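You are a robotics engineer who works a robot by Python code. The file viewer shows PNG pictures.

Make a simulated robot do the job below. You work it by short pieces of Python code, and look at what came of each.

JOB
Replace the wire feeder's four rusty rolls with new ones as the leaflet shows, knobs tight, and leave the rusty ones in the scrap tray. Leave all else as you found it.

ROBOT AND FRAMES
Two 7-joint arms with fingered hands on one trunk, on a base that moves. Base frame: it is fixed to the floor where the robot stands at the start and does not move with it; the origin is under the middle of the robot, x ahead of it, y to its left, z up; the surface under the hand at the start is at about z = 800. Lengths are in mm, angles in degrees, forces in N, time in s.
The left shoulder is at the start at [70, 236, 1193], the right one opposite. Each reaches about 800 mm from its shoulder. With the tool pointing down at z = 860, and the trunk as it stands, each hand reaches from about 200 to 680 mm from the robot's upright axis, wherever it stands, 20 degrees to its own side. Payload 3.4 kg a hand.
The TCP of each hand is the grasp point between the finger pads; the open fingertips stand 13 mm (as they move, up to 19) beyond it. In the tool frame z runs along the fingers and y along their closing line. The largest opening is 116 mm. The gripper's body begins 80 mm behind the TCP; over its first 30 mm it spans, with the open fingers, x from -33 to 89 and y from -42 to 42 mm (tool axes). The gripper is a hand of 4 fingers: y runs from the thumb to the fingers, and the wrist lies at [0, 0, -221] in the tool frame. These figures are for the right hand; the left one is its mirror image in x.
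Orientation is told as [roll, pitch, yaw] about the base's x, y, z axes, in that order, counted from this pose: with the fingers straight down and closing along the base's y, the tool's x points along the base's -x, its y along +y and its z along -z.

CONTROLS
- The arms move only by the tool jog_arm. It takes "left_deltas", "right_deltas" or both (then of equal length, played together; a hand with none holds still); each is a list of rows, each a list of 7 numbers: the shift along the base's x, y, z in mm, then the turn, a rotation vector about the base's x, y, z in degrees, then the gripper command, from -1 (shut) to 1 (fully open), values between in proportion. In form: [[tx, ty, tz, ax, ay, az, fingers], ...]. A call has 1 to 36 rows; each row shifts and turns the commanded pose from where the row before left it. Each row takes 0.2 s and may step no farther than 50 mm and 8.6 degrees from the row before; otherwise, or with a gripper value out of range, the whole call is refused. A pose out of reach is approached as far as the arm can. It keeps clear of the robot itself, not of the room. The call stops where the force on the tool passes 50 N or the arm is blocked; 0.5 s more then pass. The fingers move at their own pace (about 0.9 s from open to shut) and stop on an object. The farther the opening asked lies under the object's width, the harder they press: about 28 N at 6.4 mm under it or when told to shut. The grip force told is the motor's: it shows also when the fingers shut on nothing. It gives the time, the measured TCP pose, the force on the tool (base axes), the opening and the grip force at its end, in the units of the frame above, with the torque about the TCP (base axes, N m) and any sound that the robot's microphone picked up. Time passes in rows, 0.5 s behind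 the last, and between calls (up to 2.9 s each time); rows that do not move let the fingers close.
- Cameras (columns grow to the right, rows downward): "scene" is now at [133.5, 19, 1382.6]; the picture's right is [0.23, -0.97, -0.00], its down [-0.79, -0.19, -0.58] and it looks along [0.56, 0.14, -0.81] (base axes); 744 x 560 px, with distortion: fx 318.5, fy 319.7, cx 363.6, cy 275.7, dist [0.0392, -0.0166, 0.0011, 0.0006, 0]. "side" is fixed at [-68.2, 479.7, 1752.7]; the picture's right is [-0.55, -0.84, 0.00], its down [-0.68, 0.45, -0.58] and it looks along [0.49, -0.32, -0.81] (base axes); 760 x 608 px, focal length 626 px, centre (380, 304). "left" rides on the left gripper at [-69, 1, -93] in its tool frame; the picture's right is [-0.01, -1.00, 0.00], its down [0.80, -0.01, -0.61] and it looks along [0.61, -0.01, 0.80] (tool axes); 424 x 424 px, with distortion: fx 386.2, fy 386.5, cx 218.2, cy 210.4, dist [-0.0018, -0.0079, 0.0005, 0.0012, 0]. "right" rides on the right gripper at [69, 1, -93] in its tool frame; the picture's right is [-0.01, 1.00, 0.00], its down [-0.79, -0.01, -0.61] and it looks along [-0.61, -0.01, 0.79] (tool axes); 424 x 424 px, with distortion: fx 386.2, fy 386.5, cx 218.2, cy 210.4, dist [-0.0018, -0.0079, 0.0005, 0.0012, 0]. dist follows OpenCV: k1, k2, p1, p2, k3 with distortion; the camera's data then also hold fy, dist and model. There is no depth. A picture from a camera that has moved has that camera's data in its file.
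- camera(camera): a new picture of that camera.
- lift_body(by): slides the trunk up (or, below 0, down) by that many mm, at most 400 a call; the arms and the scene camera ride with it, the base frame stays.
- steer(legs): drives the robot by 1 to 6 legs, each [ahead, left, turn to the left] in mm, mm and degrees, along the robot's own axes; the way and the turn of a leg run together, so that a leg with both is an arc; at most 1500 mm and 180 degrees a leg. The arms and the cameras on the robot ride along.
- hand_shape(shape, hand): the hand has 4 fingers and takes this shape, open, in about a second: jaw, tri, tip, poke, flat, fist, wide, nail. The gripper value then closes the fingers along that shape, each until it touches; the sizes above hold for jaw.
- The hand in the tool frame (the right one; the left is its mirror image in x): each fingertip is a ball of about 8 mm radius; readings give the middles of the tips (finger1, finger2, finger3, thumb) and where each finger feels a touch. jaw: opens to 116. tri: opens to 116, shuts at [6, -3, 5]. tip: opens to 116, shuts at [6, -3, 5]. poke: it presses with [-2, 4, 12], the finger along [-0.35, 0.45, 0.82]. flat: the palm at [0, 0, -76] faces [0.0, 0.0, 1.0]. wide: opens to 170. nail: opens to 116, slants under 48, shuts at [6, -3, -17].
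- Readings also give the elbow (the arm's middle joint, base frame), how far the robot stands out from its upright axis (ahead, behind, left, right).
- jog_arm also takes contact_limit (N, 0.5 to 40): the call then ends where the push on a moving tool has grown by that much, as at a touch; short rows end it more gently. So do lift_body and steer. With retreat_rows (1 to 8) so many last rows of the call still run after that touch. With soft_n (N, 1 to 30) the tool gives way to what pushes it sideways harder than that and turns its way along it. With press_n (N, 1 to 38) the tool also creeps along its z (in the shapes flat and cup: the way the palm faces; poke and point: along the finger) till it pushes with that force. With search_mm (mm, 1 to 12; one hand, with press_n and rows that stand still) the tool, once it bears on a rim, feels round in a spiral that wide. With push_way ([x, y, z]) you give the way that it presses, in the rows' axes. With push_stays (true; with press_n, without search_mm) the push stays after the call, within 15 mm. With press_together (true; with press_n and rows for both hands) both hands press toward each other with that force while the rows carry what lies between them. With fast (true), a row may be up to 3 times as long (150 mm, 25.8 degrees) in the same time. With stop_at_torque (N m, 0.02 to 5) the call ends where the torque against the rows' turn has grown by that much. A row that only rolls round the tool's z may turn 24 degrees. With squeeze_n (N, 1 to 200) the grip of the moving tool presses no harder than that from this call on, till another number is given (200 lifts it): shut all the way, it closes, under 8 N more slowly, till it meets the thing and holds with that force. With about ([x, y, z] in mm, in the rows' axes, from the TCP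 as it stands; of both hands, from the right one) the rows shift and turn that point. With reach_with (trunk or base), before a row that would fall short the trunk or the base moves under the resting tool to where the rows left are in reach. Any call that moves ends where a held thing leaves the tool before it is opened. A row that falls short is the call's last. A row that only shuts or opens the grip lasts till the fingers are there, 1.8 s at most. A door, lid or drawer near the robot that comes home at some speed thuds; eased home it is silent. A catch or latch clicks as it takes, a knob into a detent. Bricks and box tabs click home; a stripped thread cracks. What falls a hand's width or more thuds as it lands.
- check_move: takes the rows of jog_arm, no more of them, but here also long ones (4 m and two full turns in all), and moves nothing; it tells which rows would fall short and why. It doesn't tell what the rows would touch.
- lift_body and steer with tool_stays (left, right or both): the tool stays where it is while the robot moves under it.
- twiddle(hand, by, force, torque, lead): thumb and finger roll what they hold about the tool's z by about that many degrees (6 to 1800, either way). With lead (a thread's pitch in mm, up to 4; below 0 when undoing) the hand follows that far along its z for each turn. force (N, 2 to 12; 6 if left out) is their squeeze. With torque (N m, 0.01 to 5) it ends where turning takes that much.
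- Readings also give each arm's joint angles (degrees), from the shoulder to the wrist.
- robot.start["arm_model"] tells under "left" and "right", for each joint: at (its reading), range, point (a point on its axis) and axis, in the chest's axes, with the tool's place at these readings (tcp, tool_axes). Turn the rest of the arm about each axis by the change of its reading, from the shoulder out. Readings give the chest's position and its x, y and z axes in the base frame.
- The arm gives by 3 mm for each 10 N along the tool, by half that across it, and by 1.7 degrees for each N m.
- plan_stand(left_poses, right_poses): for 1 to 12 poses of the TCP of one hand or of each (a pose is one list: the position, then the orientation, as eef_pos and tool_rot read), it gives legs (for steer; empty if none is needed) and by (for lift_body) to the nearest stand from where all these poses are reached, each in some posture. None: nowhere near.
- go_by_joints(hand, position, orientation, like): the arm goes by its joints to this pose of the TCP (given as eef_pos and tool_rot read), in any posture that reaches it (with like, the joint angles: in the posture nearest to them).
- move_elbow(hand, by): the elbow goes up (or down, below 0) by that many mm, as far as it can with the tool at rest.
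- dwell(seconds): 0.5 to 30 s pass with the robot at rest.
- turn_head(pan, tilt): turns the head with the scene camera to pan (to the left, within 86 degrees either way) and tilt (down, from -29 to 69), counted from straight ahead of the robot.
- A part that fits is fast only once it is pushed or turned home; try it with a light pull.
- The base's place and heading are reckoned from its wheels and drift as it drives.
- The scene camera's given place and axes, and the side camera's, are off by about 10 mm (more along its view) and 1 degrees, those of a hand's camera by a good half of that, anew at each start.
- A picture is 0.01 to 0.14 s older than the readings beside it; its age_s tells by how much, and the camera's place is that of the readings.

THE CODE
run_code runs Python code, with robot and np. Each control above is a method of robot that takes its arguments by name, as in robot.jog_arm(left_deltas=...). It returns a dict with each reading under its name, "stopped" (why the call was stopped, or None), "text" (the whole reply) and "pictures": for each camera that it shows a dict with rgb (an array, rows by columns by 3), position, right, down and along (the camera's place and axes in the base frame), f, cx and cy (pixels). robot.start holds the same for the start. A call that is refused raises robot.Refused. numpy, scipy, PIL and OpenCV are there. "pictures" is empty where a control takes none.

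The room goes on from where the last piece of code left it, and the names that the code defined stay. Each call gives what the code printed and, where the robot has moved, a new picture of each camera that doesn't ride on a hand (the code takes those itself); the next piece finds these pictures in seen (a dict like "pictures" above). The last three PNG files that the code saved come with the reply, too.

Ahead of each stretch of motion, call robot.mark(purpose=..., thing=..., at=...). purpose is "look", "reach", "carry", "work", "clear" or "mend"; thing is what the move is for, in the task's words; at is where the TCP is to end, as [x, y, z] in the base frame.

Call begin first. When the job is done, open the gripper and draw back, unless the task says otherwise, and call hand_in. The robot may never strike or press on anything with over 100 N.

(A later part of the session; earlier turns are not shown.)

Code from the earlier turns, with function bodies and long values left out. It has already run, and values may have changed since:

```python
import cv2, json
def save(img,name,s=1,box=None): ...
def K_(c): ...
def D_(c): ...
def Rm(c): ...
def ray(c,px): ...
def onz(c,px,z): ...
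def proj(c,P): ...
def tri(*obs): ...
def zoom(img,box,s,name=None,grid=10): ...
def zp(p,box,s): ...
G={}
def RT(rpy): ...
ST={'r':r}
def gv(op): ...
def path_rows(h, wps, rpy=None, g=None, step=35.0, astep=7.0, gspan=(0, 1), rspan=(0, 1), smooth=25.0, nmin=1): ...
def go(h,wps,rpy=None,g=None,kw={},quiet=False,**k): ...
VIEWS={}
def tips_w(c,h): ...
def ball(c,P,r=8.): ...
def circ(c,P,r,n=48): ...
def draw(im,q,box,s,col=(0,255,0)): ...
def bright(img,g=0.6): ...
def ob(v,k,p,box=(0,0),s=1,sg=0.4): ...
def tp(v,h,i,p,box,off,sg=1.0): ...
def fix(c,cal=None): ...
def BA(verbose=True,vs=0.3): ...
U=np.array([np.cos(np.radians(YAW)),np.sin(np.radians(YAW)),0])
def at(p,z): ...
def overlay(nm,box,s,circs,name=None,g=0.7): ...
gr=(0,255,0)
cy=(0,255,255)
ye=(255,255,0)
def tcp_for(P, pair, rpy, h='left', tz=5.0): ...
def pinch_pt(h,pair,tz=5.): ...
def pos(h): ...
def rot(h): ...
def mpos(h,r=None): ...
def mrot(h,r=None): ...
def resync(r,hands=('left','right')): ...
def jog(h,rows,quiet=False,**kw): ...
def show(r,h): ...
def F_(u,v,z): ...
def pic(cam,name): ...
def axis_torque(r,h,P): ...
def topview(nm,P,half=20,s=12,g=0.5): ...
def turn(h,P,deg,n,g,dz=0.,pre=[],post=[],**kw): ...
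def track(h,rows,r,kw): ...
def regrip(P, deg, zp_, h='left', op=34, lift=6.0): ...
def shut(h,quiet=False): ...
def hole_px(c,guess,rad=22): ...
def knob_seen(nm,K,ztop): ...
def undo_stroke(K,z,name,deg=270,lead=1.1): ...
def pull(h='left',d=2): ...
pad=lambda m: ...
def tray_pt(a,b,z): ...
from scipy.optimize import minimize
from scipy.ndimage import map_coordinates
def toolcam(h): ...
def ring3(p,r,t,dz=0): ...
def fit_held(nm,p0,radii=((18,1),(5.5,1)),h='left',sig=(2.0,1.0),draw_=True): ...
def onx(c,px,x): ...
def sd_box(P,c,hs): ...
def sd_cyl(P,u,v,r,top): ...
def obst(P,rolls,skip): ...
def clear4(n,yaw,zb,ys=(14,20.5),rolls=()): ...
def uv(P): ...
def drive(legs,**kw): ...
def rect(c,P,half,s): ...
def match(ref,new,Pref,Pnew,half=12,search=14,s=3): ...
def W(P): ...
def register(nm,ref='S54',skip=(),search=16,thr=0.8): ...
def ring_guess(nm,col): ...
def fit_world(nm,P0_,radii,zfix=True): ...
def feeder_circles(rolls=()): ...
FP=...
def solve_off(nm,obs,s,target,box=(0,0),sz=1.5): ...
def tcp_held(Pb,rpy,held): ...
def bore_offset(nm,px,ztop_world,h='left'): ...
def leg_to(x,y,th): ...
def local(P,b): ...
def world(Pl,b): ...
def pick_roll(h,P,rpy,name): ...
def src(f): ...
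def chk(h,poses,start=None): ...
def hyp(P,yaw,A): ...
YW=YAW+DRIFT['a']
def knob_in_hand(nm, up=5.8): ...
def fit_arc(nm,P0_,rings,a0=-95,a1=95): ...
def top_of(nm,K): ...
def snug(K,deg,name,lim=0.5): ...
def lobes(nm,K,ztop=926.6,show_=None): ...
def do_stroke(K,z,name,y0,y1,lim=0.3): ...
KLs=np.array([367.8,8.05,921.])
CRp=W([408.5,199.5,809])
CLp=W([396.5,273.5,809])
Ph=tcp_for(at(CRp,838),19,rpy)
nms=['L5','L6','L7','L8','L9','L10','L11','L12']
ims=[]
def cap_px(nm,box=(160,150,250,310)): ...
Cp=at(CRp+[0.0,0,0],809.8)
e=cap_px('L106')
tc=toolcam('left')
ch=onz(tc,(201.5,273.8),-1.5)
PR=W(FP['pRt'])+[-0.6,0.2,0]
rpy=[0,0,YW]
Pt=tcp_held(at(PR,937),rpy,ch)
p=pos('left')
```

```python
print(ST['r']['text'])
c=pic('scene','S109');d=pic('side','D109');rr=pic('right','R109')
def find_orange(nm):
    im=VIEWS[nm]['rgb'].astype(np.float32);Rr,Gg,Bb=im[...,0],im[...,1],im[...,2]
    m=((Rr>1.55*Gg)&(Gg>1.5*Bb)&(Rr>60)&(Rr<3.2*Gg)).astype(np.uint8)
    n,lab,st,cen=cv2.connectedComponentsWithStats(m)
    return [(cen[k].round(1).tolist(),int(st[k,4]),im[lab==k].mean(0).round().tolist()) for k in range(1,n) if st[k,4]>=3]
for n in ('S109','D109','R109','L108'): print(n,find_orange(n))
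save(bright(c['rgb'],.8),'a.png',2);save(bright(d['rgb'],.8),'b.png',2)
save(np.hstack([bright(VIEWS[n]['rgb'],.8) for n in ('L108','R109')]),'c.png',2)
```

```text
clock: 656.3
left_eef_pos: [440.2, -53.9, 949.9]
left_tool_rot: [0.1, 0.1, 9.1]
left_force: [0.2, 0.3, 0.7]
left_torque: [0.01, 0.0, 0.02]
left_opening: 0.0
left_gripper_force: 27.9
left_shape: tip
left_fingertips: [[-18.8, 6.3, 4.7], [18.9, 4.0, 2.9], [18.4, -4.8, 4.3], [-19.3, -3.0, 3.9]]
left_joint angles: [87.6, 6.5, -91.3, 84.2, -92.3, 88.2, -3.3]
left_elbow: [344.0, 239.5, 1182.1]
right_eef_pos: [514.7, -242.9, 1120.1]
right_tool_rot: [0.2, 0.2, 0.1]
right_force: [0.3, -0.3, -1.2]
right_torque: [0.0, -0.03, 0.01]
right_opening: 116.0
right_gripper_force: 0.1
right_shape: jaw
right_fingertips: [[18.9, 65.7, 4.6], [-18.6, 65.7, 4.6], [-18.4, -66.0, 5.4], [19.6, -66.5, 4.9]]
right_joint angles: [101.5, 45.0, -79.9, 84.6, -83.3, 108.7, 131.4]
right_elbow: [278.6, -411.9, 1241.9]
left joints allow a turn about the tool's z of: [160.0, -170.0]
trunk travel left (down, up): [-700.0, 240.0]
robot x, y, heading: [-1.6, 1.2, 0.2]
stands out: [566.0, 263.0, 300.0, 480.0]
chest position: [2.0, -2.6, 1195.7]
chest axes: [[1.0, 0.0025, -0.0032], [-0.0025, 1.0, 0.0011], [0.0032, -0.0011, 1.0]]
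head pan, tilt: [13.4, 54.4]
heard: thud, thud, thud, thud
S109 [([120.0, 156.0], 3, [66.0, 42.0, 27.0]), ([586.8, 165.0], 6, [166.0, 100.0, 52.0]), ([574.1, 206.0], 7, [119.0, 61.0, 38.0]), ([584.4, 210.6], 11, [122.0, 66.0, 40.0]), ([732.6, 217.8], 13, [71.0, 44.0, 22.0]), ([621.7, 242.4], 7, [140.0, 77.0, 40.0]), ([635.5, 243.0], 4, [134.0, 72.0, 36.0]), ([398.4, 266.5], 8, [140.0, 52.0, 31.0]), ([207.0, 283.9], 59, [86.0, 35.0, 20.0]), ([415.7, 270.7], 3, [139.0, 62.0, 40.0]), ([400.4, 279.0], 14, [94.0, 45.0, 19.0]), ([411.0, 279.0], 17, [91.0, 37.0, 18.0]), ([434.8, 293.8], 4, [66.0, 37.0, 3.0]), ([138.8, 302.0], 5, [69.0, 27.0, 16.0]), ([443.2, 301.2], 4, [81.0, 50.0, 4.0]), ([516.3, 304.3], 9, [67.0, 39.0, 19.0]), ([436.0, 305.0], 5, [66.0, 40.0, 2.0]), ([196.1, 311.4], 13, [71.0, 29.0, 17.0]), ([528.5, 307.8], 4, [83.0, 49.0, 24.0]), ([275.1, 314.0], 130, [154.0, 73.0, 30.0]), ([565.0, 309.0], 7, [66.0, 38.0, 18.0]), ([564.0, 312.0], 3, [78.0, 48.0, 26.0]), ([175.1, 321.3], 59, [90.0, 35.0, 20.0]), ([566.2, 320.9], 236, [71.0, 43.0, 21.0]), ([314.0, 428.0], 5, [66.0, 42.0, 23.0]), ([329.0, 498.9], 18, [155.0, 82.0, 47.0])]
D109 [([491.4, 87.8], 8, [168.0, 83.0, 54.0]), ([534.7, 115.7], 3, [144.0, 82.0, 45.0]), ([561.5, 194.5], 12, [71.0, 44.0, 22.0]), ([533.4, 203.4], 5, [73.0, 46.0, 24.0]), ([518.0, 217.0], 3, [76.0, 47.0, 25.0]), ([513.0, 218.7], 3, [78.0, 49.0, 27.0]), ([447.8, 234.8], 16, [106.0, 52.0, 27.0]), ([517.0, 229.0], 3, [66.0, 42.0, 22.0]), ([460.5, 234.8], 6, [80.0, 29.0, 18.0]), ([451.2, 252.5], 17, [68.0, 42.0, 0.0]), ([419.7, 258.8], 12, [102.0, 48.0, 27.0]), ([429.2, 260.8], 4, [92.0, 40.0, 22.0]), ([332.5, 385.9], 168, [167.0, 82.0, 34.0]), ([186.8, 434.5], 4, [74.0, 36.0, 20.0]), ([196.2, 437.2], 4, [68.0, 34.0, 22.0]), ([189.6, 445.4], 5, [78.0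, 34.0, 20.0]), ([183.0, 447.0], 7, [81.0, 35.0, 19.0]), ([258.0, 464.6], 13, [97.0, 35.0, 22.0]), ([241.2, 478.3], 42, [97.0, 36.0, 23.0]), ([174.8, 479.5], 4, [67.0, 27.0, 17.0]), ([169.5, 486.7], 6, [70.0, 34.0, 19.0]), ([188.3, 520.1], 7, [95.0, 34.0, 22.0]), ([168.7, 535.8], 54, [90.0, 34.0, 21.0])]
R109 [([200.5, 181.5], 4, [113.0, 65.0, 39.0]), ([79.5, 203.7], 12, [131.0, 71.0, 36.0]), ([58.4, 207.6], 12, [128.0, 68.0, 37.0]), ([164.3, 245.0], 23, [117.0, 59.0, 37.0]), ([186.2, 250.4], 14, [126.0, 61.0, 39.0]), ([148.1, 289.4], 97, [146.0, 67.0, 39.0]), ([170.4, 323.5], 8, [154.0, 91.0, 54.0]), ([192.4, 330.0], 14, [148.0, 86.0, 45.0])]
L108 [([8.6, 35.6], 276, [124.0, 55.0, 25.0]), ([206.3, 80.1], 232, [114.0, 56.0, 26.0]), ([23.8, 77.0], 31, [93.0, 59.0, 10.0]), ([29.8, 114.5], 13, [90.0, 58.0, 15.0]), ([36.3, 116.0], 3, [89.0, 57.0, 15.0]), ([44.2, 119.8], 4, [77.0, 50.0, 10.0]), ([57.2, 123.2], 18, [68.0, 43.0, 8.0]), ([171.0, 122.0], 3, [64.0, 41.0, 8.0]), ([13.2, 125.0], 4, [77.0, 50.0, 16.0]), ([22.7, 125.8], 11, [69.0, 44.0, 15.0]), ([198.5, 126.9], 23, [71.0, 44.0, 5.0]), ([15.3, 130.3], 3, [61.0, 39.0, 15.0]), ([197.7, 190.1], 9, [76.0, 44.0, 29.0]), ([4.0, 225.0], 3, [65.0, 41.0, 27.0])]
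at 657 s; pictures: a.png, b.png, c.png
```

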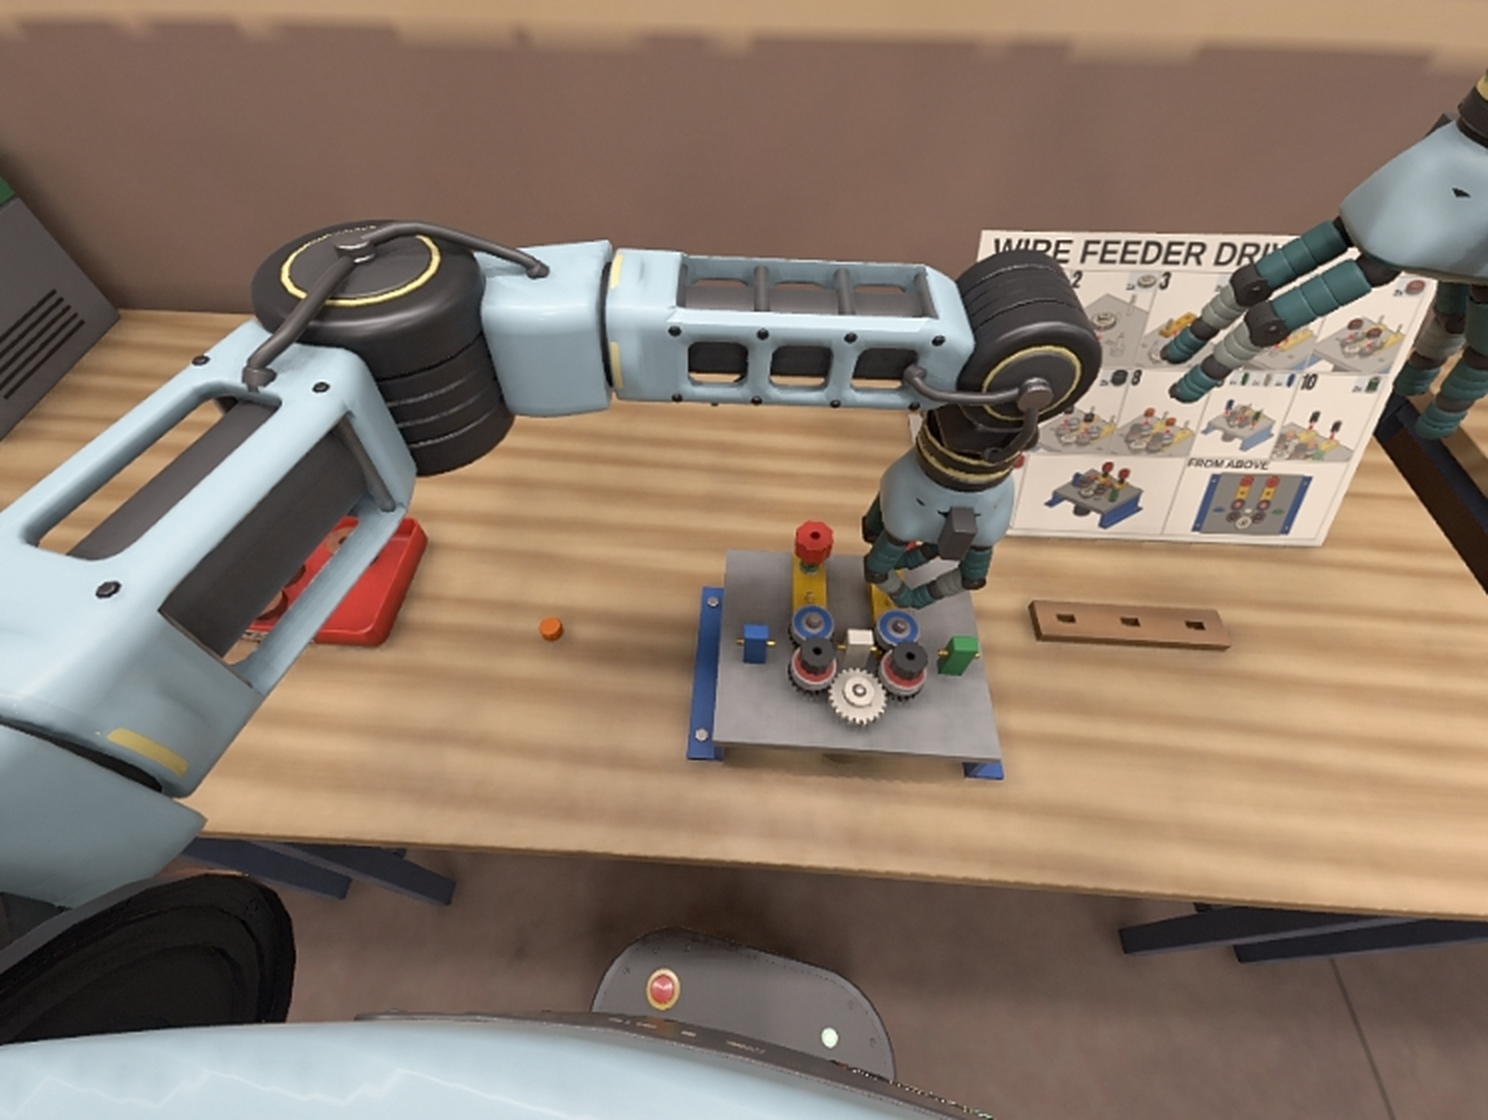

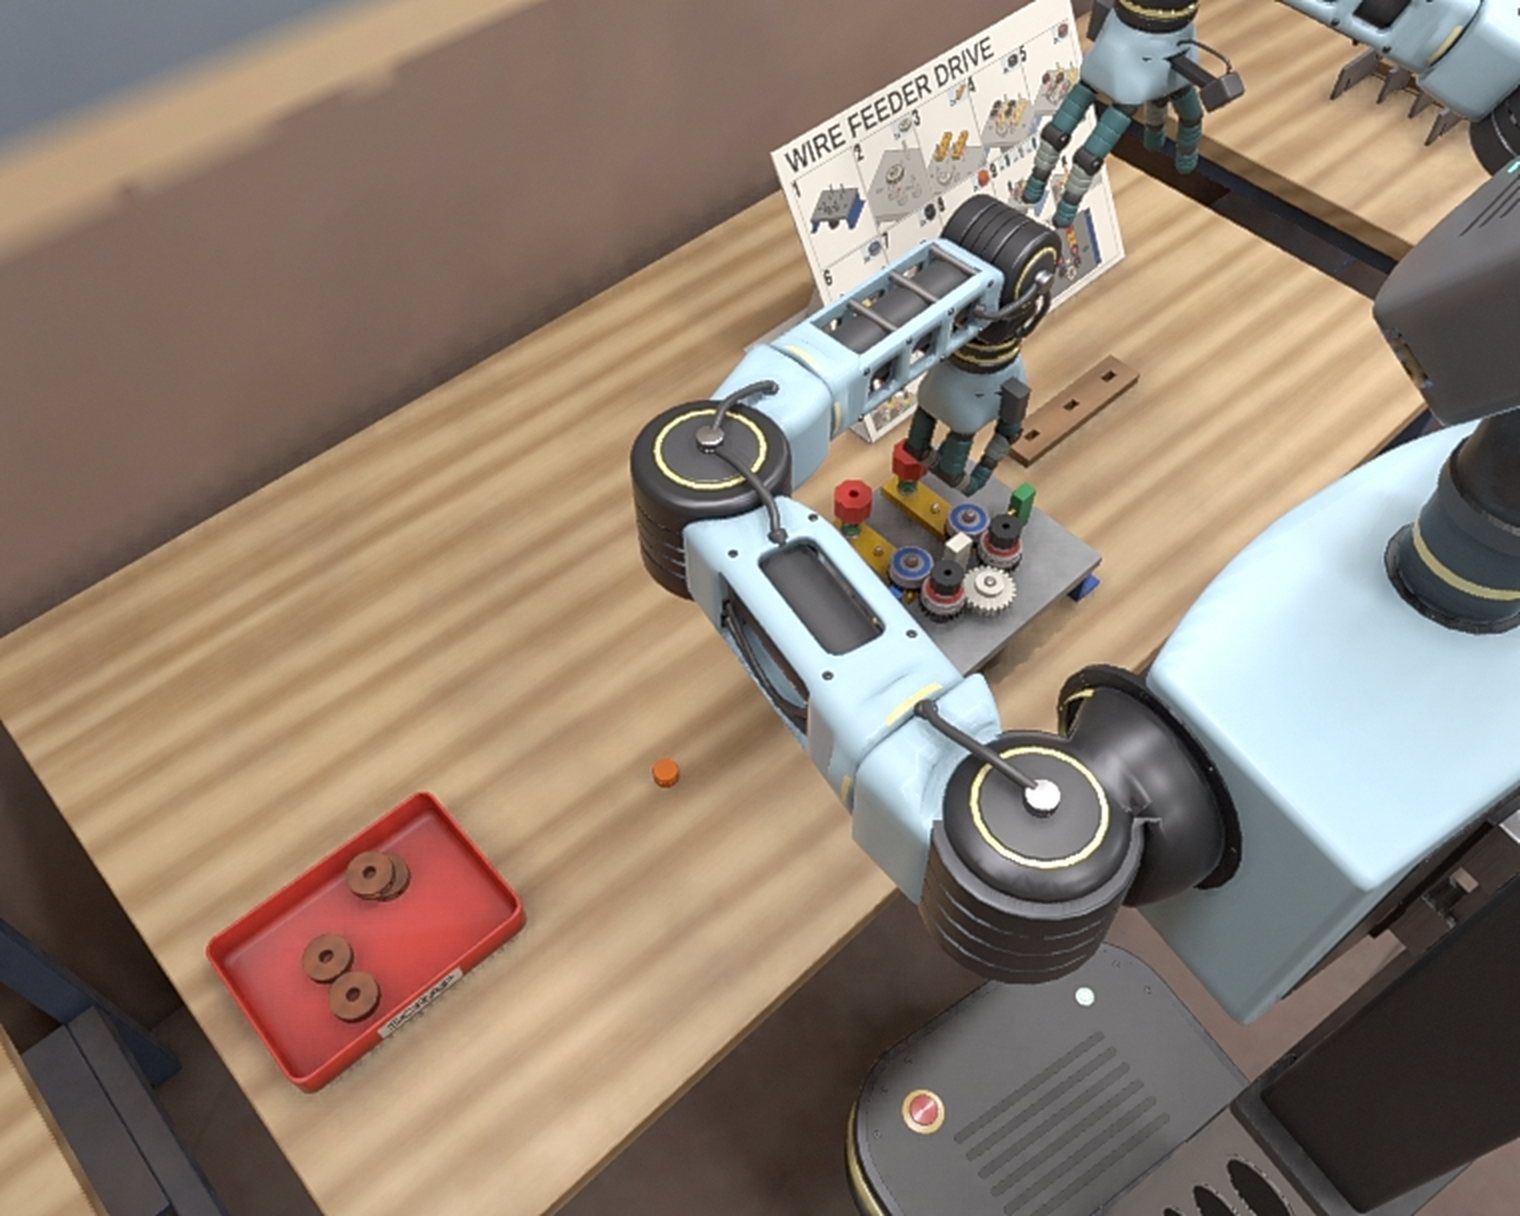

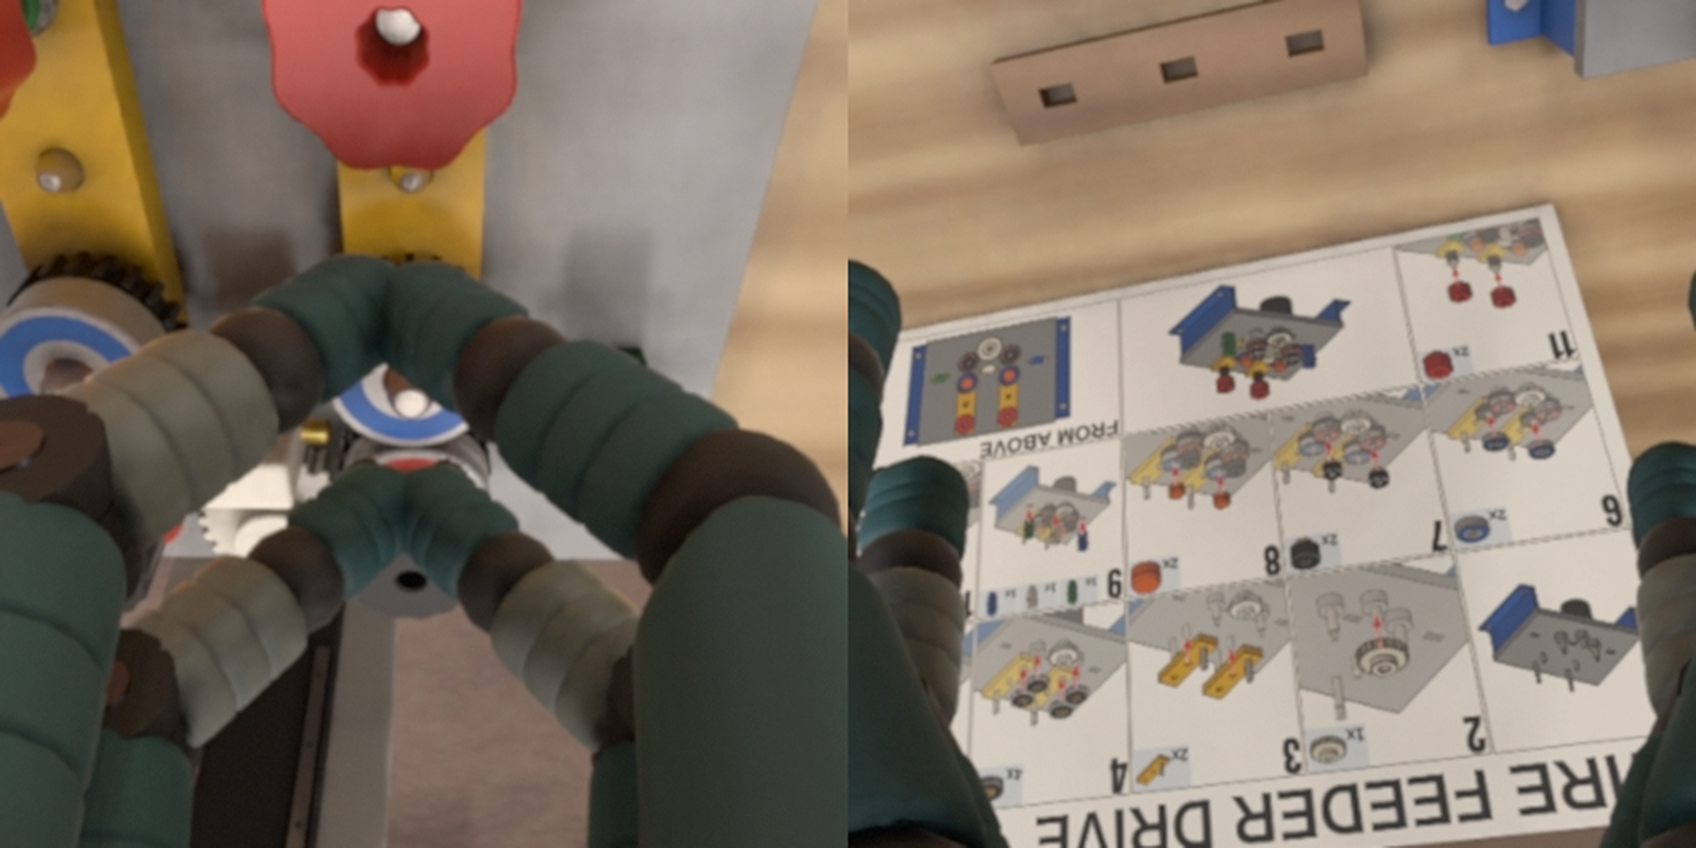

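```python
save(zoom(bright(VIEWS['S109']['rgb'],.6),(0,400,744,560),2,grid=0),'a.png')
save(zoom(bright(VIEWS['D109']['rgb'],.6),(250,330,760,608),3,grid=0),'b.png')
save(zoom(bright(VIEWS['S109']['rgb'],.6),(320,240,540,410),6,grid=0),'c.png')
```

```text
at 657 s; pictures: a.png, b.png, c.png
```

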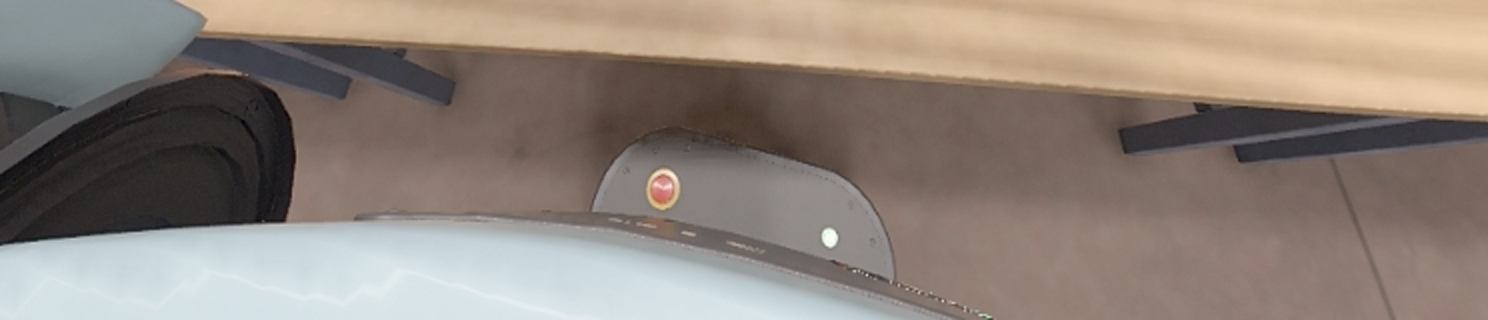

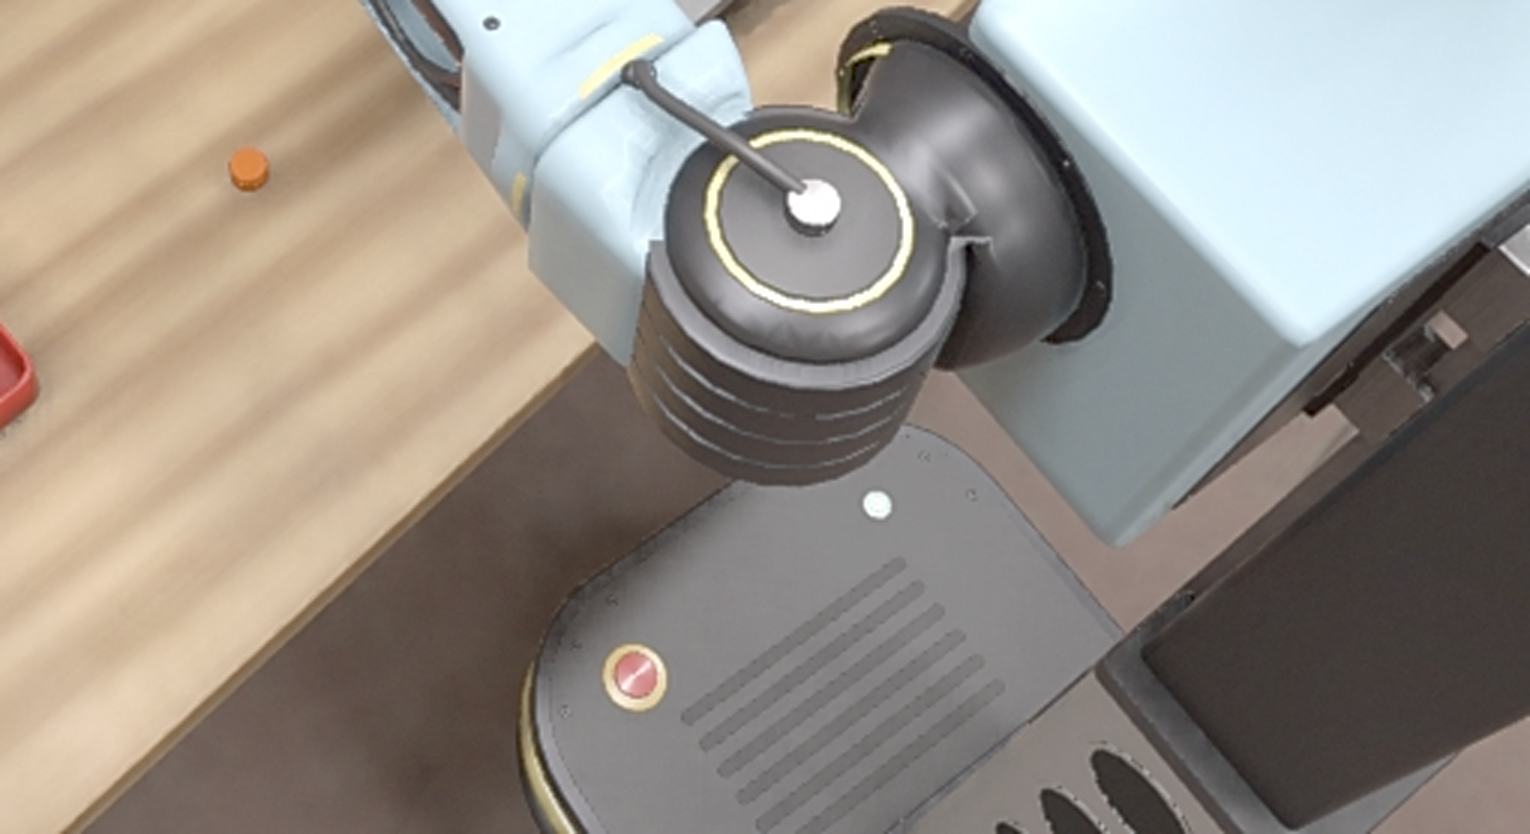

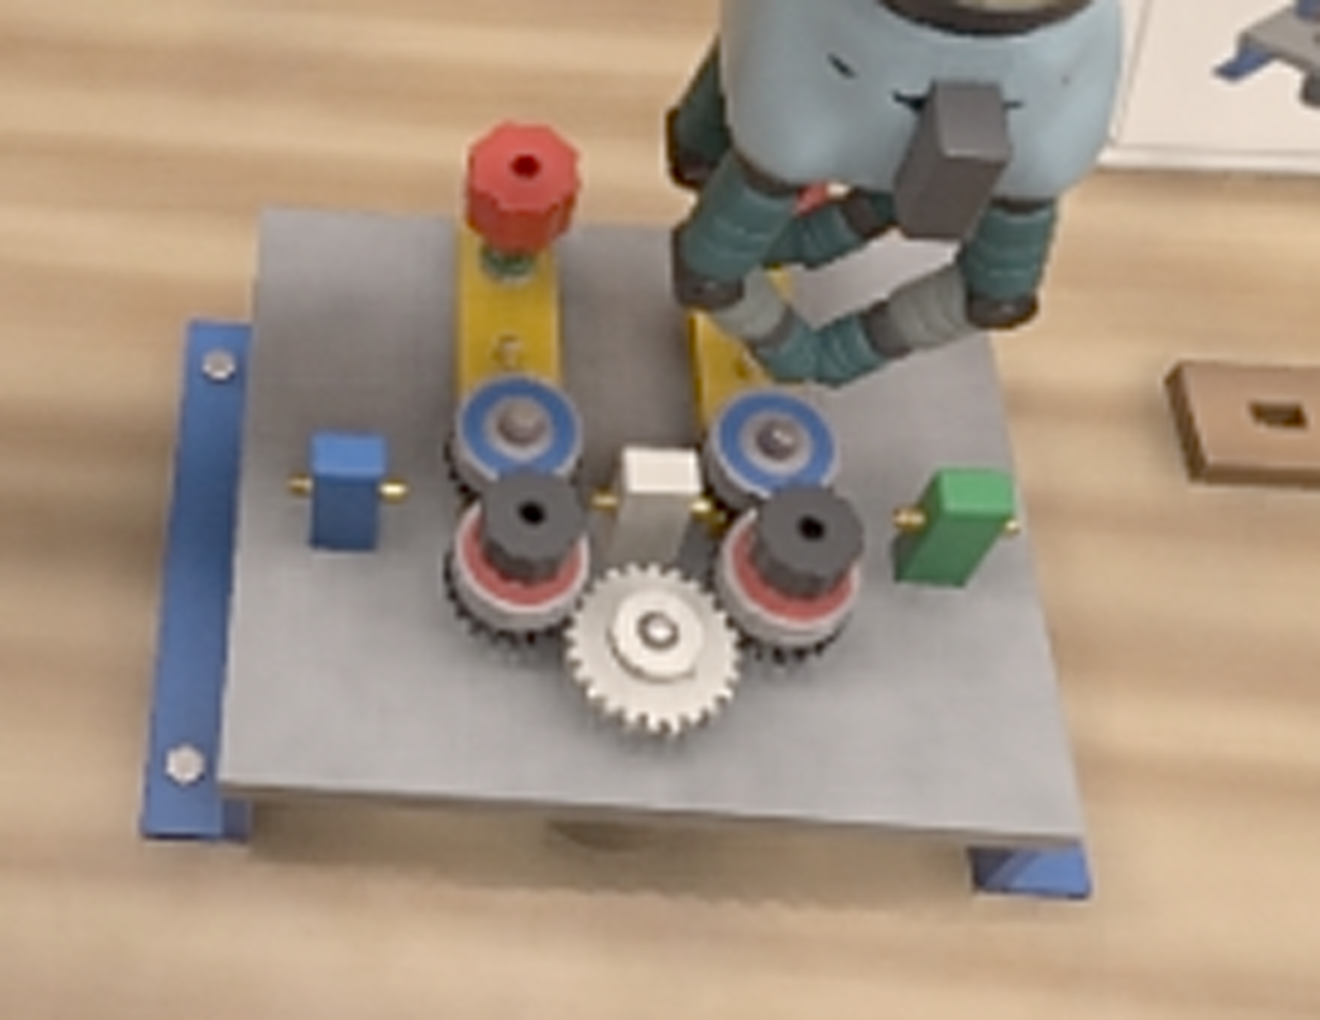

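```python
def cyl_pts(p,R_=10.6,H=13.9):
    # silhouette arcs of an upright cap in the tool frame: p = top centre
    t=np.radians(np.linspace(0,360,72,endpoint=False));tf=np.radians(np.linspace(125,235,30))
    top=lambda r:np.c_[p[0]+r*np.cos(t),p[1]+r*np.sin(t),p[2]+0*t]
    bot=lambda r:np.c_[p[0]+r*np.cos(tf),p[1]+r*np.sin(tf),p[2]+H+0*tf]
    return top,bot
def fit_cap(nm,p0,fixz=True,R_=10.5,H=13.9):
    c=toolcam('left');img=VIEWS[nm]['rgb'].astype(np.float32);p=np.array(p0,float)
    for sg in (1.8,.9):
        B=np.log(cv2.GaussianBlur(img,(0,0),sg)+8)
        def sc(x):
            pp=np.r_[x[:2],p[2]];s=0
            for f in cyl_pts(pp,R_,H):
                a=proj(c,f(R_+.3));b=proj(c,f(R_-.3))
                d=sum((map_coordinates(B[...,k],a.T[::-1],order=1)-map_coordinates(B[...,k],b.T[::-1],order=1))**2 for k in range(3))
                s+=np.mean(np.sqrt(np.sqrt(d+1e-5)))
            return -s
        starts=[p[:2]+[dx,dy] for dx in (-1.5,0,1.5) for dy in (-.7,.7)] if sg>1.5 else [p[:2]]
        p[:2]=min((minimize(sc,q,method='Nelder-Mead',options=dict(initial_simplex=np.vstack([q,q+.5*np.eye(2)]),xatol=.02,fatol=1e-5)) for q in starts),key=lambda s:s.fun).x
    box=(130,190,280,320);im=zoom(bright(VIEWS[nm]['rgb'],.6),box,4,grid=0)
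    for f in cyl_pts(p,R_,H): draw(im,proj(c,f(R_)),box,4)
    for tip in VIEWS[nm]['left_tips']:
        if tip[0]>0: draw(im,ball(c,np.array(tip),8),box,4,ye)
    cv2.putText(im,nm+str(p.round(1)),(5,20),0,.6,(0,255,0),1)
    return p,im
ims=[]
for nm in ('L4','L5','L6','L7','L10','L11','L12','L106','L107'):
    p_,im=fit_cap(nm,[20.5,0,-0.8]);ims.append(im);print(nm,p_,VIEWS[nm]['left_pos'],VIEWS[nm]['left_tips'][1:3].tolist())
save(np.vstack([np.hstack(ims[i*3:i*3+3]) for i in range(3)]),'a.png')
```

```text
L4 [21.   0.4 -0.8] [424.2  21.2 928.2] [[18.9, 9.5, 2.8], [19.3, -11.3, 2.7]]
L5 [20.4 -0.9 -0.8] [425.2  21.2 917.2] [[19.1, 13.6, 3.7], [19.1, -15.6, 3.9]]
L6 [21.8 -0.8 -0.8] [425.2  24.2 923.5] [[19.1, 13.6, 3.7], [19.1, -15.6, 3.9]]
L7 [23.7 -1.2 -0.8] [415.2 276.3 814.3] [[18.7, 12.7, 4.3], [19.1, -15.6, 3.9]]
L10 [20.8  0.1 -0.8] [437.5 -50.2 917.4] [[19.7, 15.4, 4.5], [20.1, -15.6, 5.0]]
L11 [22.6  0.4 -0.8] [437.6 -49.8 926.6] [[19.7, 15.4, 4.5], [18.9, -14.5, 3.6]]
L12 [24.4  0.5 -0.8] [427.2 202.5 812.9] [[19.7, 15.4, 4.5], [18.9, -14.5, 3.6]]
L106 [17.7  0.2 -0.8] [425.2 198.7 814.5] [[18.9, 23.8, 4.9], [18.9, -24.6, 4.1]]
L107 [23.3 -0.1 -0.8] [424.9 198.6 814.3] [[19.2, 14.4, 4.3], [19.3, -15.9, 3.8]]
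at 657 s; pictures: a.png
```

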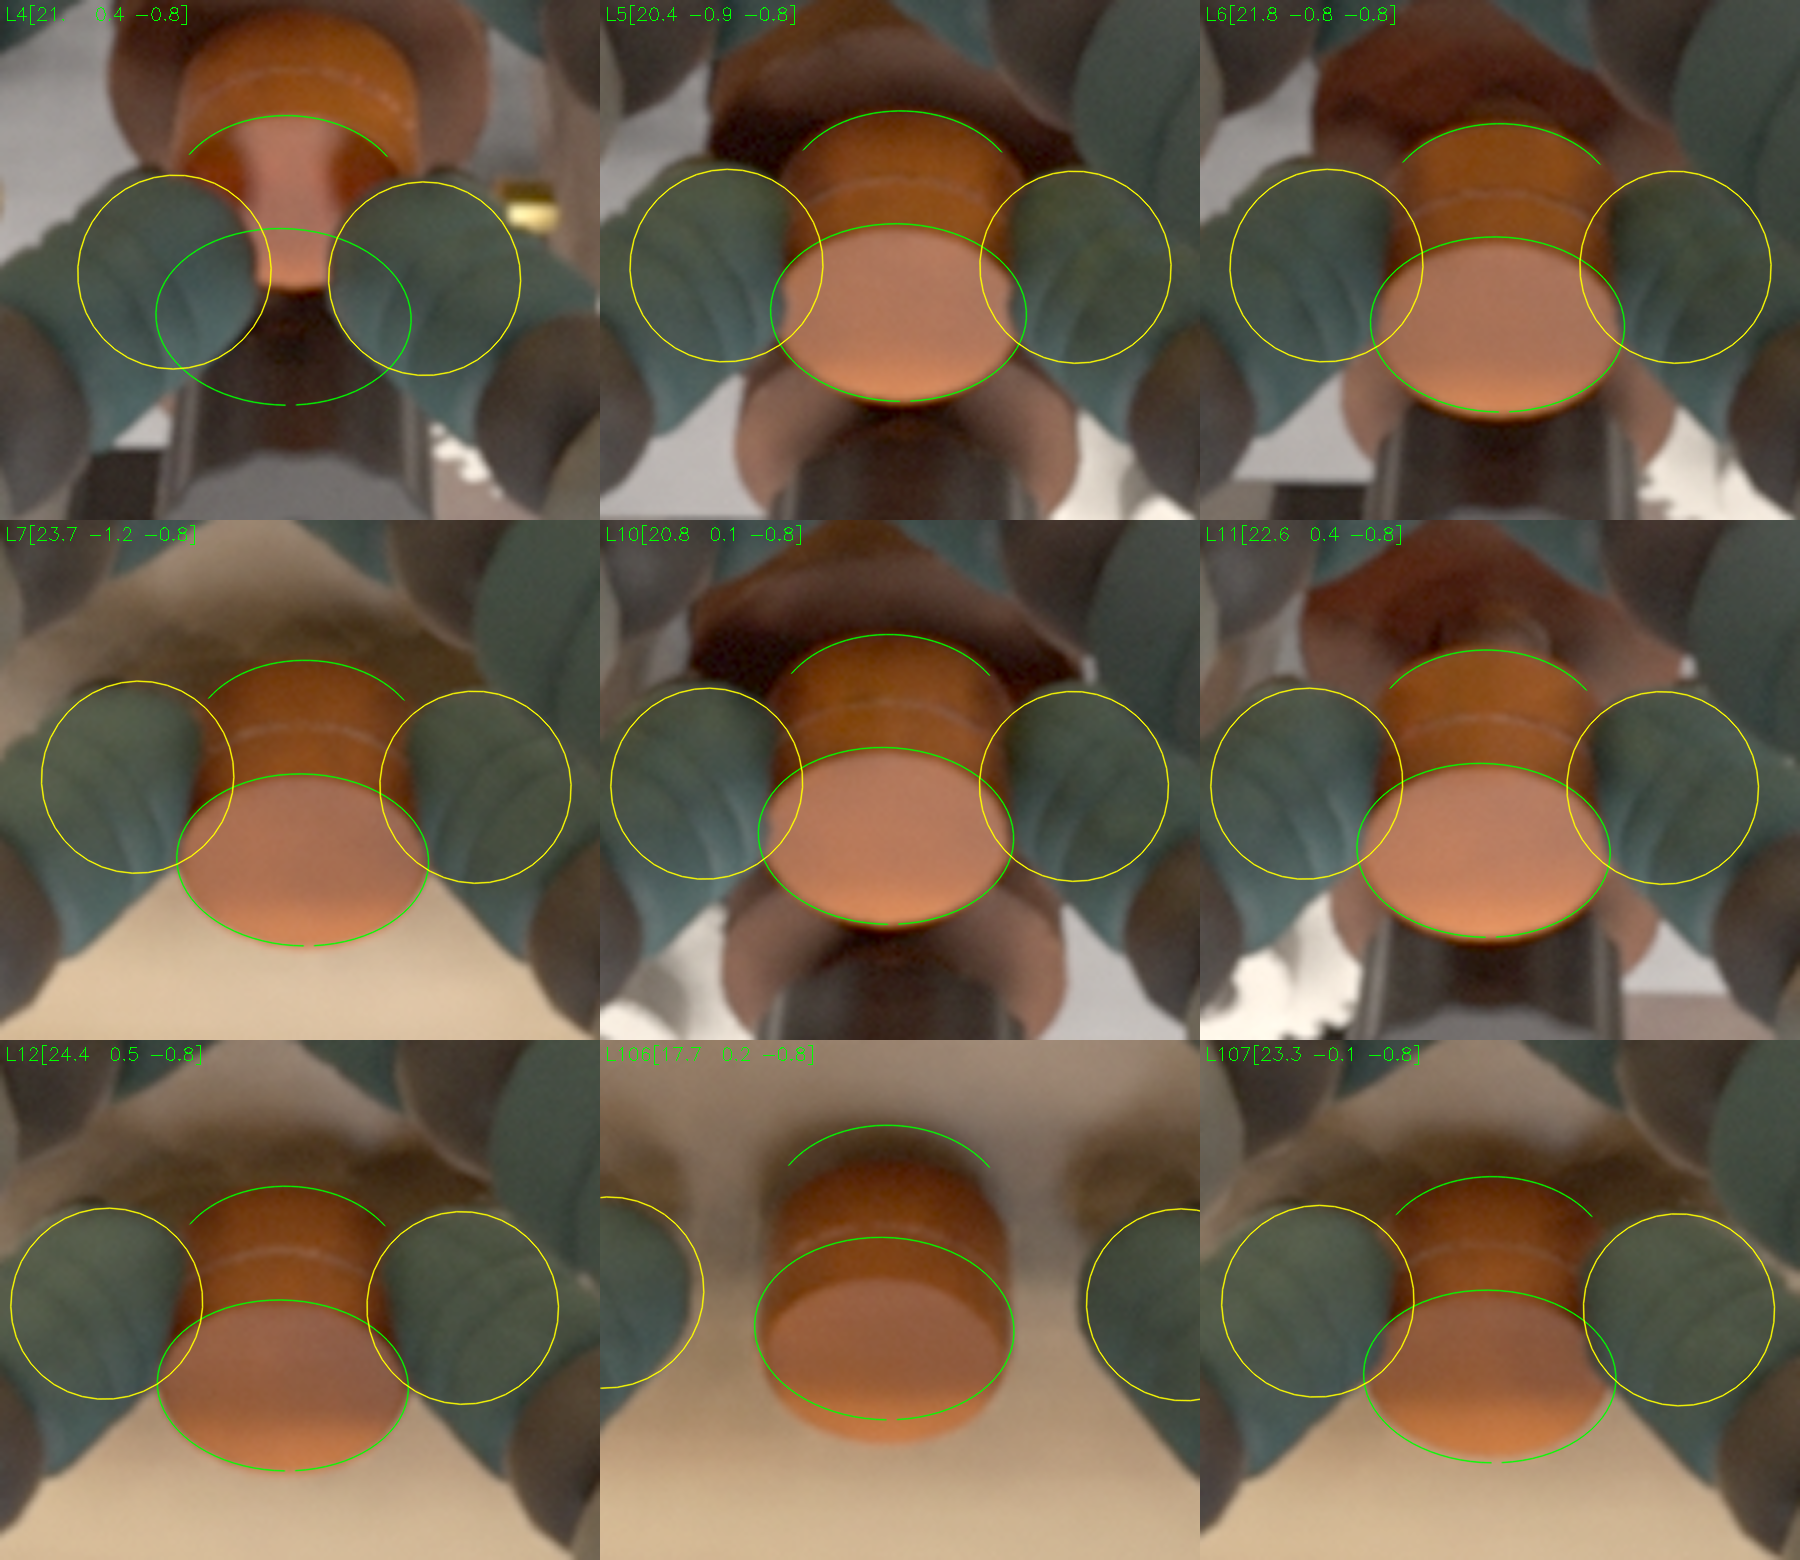

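```python
def fit_cap_w(nm,P0_,R_=10.3,H=13.9,zb=801.3):
    # upright cap on a level surface, world frame; returns the axis
    c=fix(VIEWS[nm]);img=VIEWS[nm]['rgb'].astype(np.float32);p=np.array(P0_,float)[:2]
    yw=np.radians(VIEWS[nm]['left_rot'][2]);tf=yw+np.radians(np.linspace(-60,60,30));tn=yw+np.radians(np.linspace(110,250,30));tt=yw+np.radians(np.linspace(-70,70,30))
    arcs=lambda x,dr:[np.c_[x[0]+(r_+dr)*np.cos(t),x[1]+(r_+dr)*np.sin(t),0*t+z] for t,r_,z in ((tf,R_,zb+.4),(tn,R_-.2,zb+H-.2),(tt,R_-.6,zb+H))]
    for sg in (2.2,1.0):
        B=np.log(cv2.GaussianBlur(img,(0,0),sg)+8)
        def sc(x):
            s=0
            for A,Bq in zip(arcs(x,.3),arcs(x,-.3)):
                a=proj(c,A);b=proj(c,Bq)
                d=sum((map_coordinates(B[...,k]-B.mean(2)*.7,a.T[::-1],order=1)-map_coordinates(B[...,k]-B.mean(2)*.7,b.T[::-1],order=1))**2 for k in range(3))
                s+=np.mean(np.sqrt(np.sqrt(d+1e-6)))
            return -s
        starts=[p+[dx,dy] for dx in (-1.5,0,1.5) for dy in (-1,1)] if sg>1.5 else [p]
        p=min((minimize(sc,q,method='Nelder-Mead',options=dict(initial_simplex=np.vstack([q,q+.5*np.eye(2)]),xatol=.02,fatol=1e-5)) for q in starts),key=lambda s:s.fun).x
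    q0=proj(c,np.r_[p,zb+7])[0].astype(int);box=(q0[0]-70,q0[1]-60,q0[0]+70,q0[1]+60)
    im=zoom(bright(VIEWS[nm]['rgb'],.6),box,4,grid=0)
    for A in arcs(p,0): draw(im,proj(c,A),box,4)
    Rw=RT(VIEWS[nm]['left_rot']);print(nm,'cap',p,'in tool',Rw.T@(np.r_[p,zb]-VIEWS[nm]['left_pos']))
    return np.r_[p,zb],im
_,i1=fit_cap_w('L105',CRp);_,i2=fit_cap_w('L106',CRp);_,i3=fit_cap_w('L107',CRp)
rpy=[0,0,YW];Ph=tcp_for(at(CLp,832),19,rpy)
robot.mark(purpose='reach',thing='left orange cap',at=tcp_for(CLp,19,rpy).tolist())
p=pos('left')
r=go('left',[(p[0]-4,p[1]+15,985),(Ph[0]+5,Ph[1]-90,960),at(Ph,885),Ph],rpy,gv(30),step=32,smooth=40,gspan=(0.1,0.6))
pic('left','L110');Cq,i4=fit_cap_w('L110',CLp)
save(np.vstack([np.hstack([i1,i2]),np.hstack([i3,i4])]),'a.png')
```

```text
L105 cap [405.5 195.7] in tool [20.  -0.1 41.4]
L106 cap [404.2 195.6] in tool [21.2  0.4 13.2]
L107 cap [402.4 195. ] in tool [22.8  0.1 13. ]
t 661.4 stop None | left pos [411.9, 272.3, 837.5] rot [0.1, 0.1, 9.1] F [0.4, 0.1, 0.1] T [0.0, 0.02, 0.02] open 29.7 grip 0.0
   tips [[-18.7, 23.6, 5.0], [19.2, 23.1, 4.8], [19.3, -22.7, 5.0], [-18.5, -23.6, 4.9]] J [75.9, 65.4, -98.7, 112.2, -104.2, 72.6, -31.6]
   err [-1.2 -0.6  0.5] est [412.8 272.8 837.1]
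L110 cap [394.1 268.5] in tool [19.2 -1.2 35.8]
at 661 s; pictures: scene, side, a.png
```

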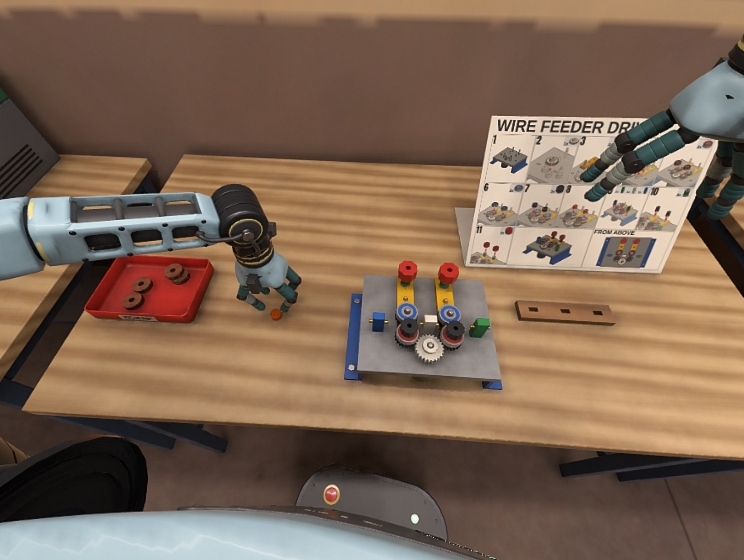

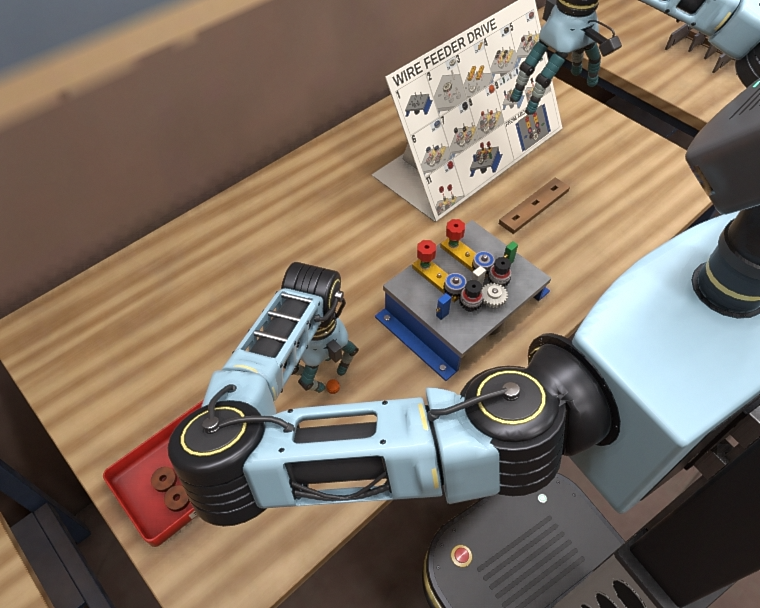

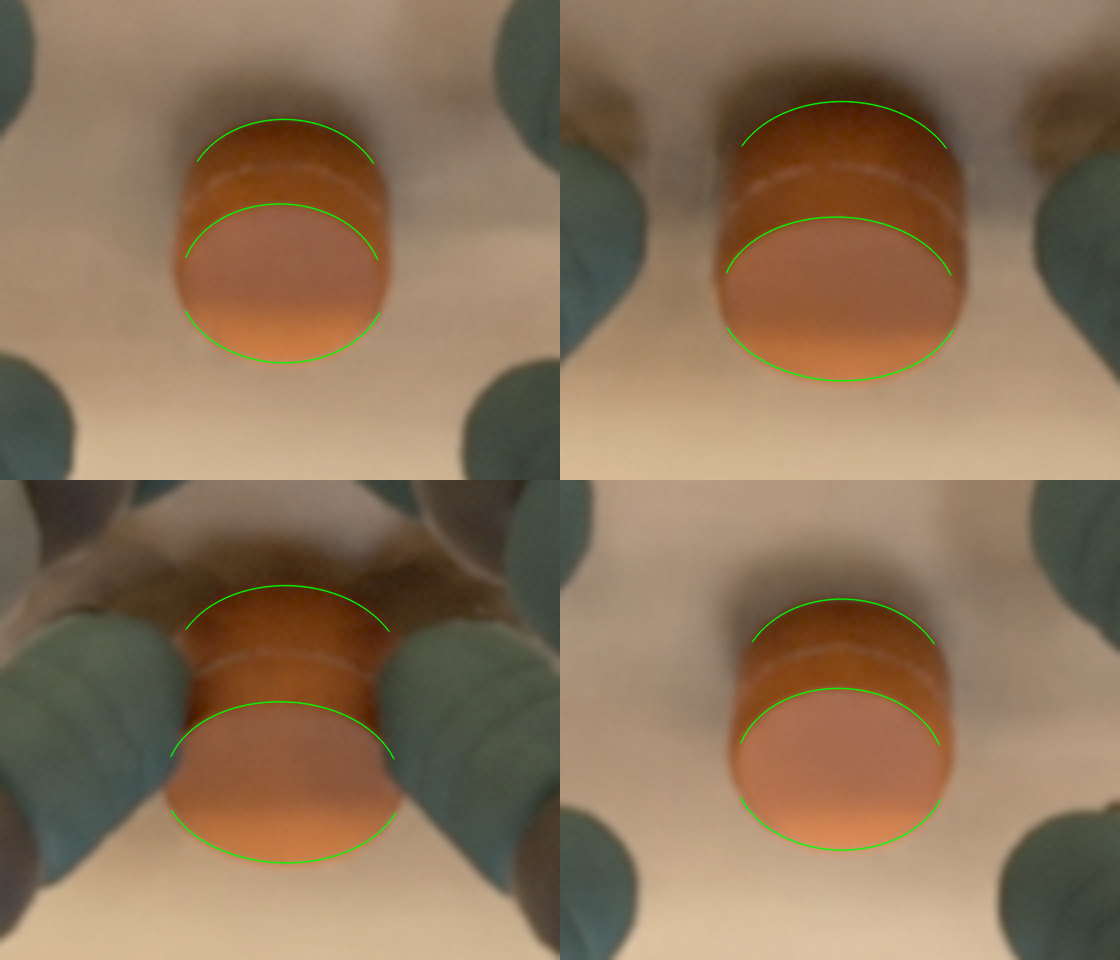

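```python
Cp=at(Cq-1.1*U,809.3)
r=go('left',[tcp_for(at(Cp,818),19,rpy),tcp_for(Cp,19,rpy)],rpy,step=8,smooth=5)
pic('left','L111');Cq2,i4=fit_cap_w('L111',Cp)
save(i4,'a.png')
```

```text
t 662.5 stop None | left pos [410.5, 270.9, 814.0] rot [0.1, 0.1, 9.1] F [-0.7, 0.6, 0.6] T [0.0, -0.02, -0.02] open 29.7 grip 0.1
   tips [[-18.7, 23.6, 5.0], [19.2, 23.1, 4.8], [19.3, -22.7, 5.0], [-18.5, -23.6, 4.9]] J [73.4, 63.8, -99.7, 110.1, -106.3, 69.8, -31.2]
   > left_touch: [[-19.4, 24.4, 14.5], -, [17.0, -24.3, 14.0], -]
   err [-1.2 -0.5 -0.3] est [411.4 271.3 814.2]
L111 cap [394. 269.] in tool [17.5  0.6 12.9]
at 663 s; pictures: scene, side, a.png
```

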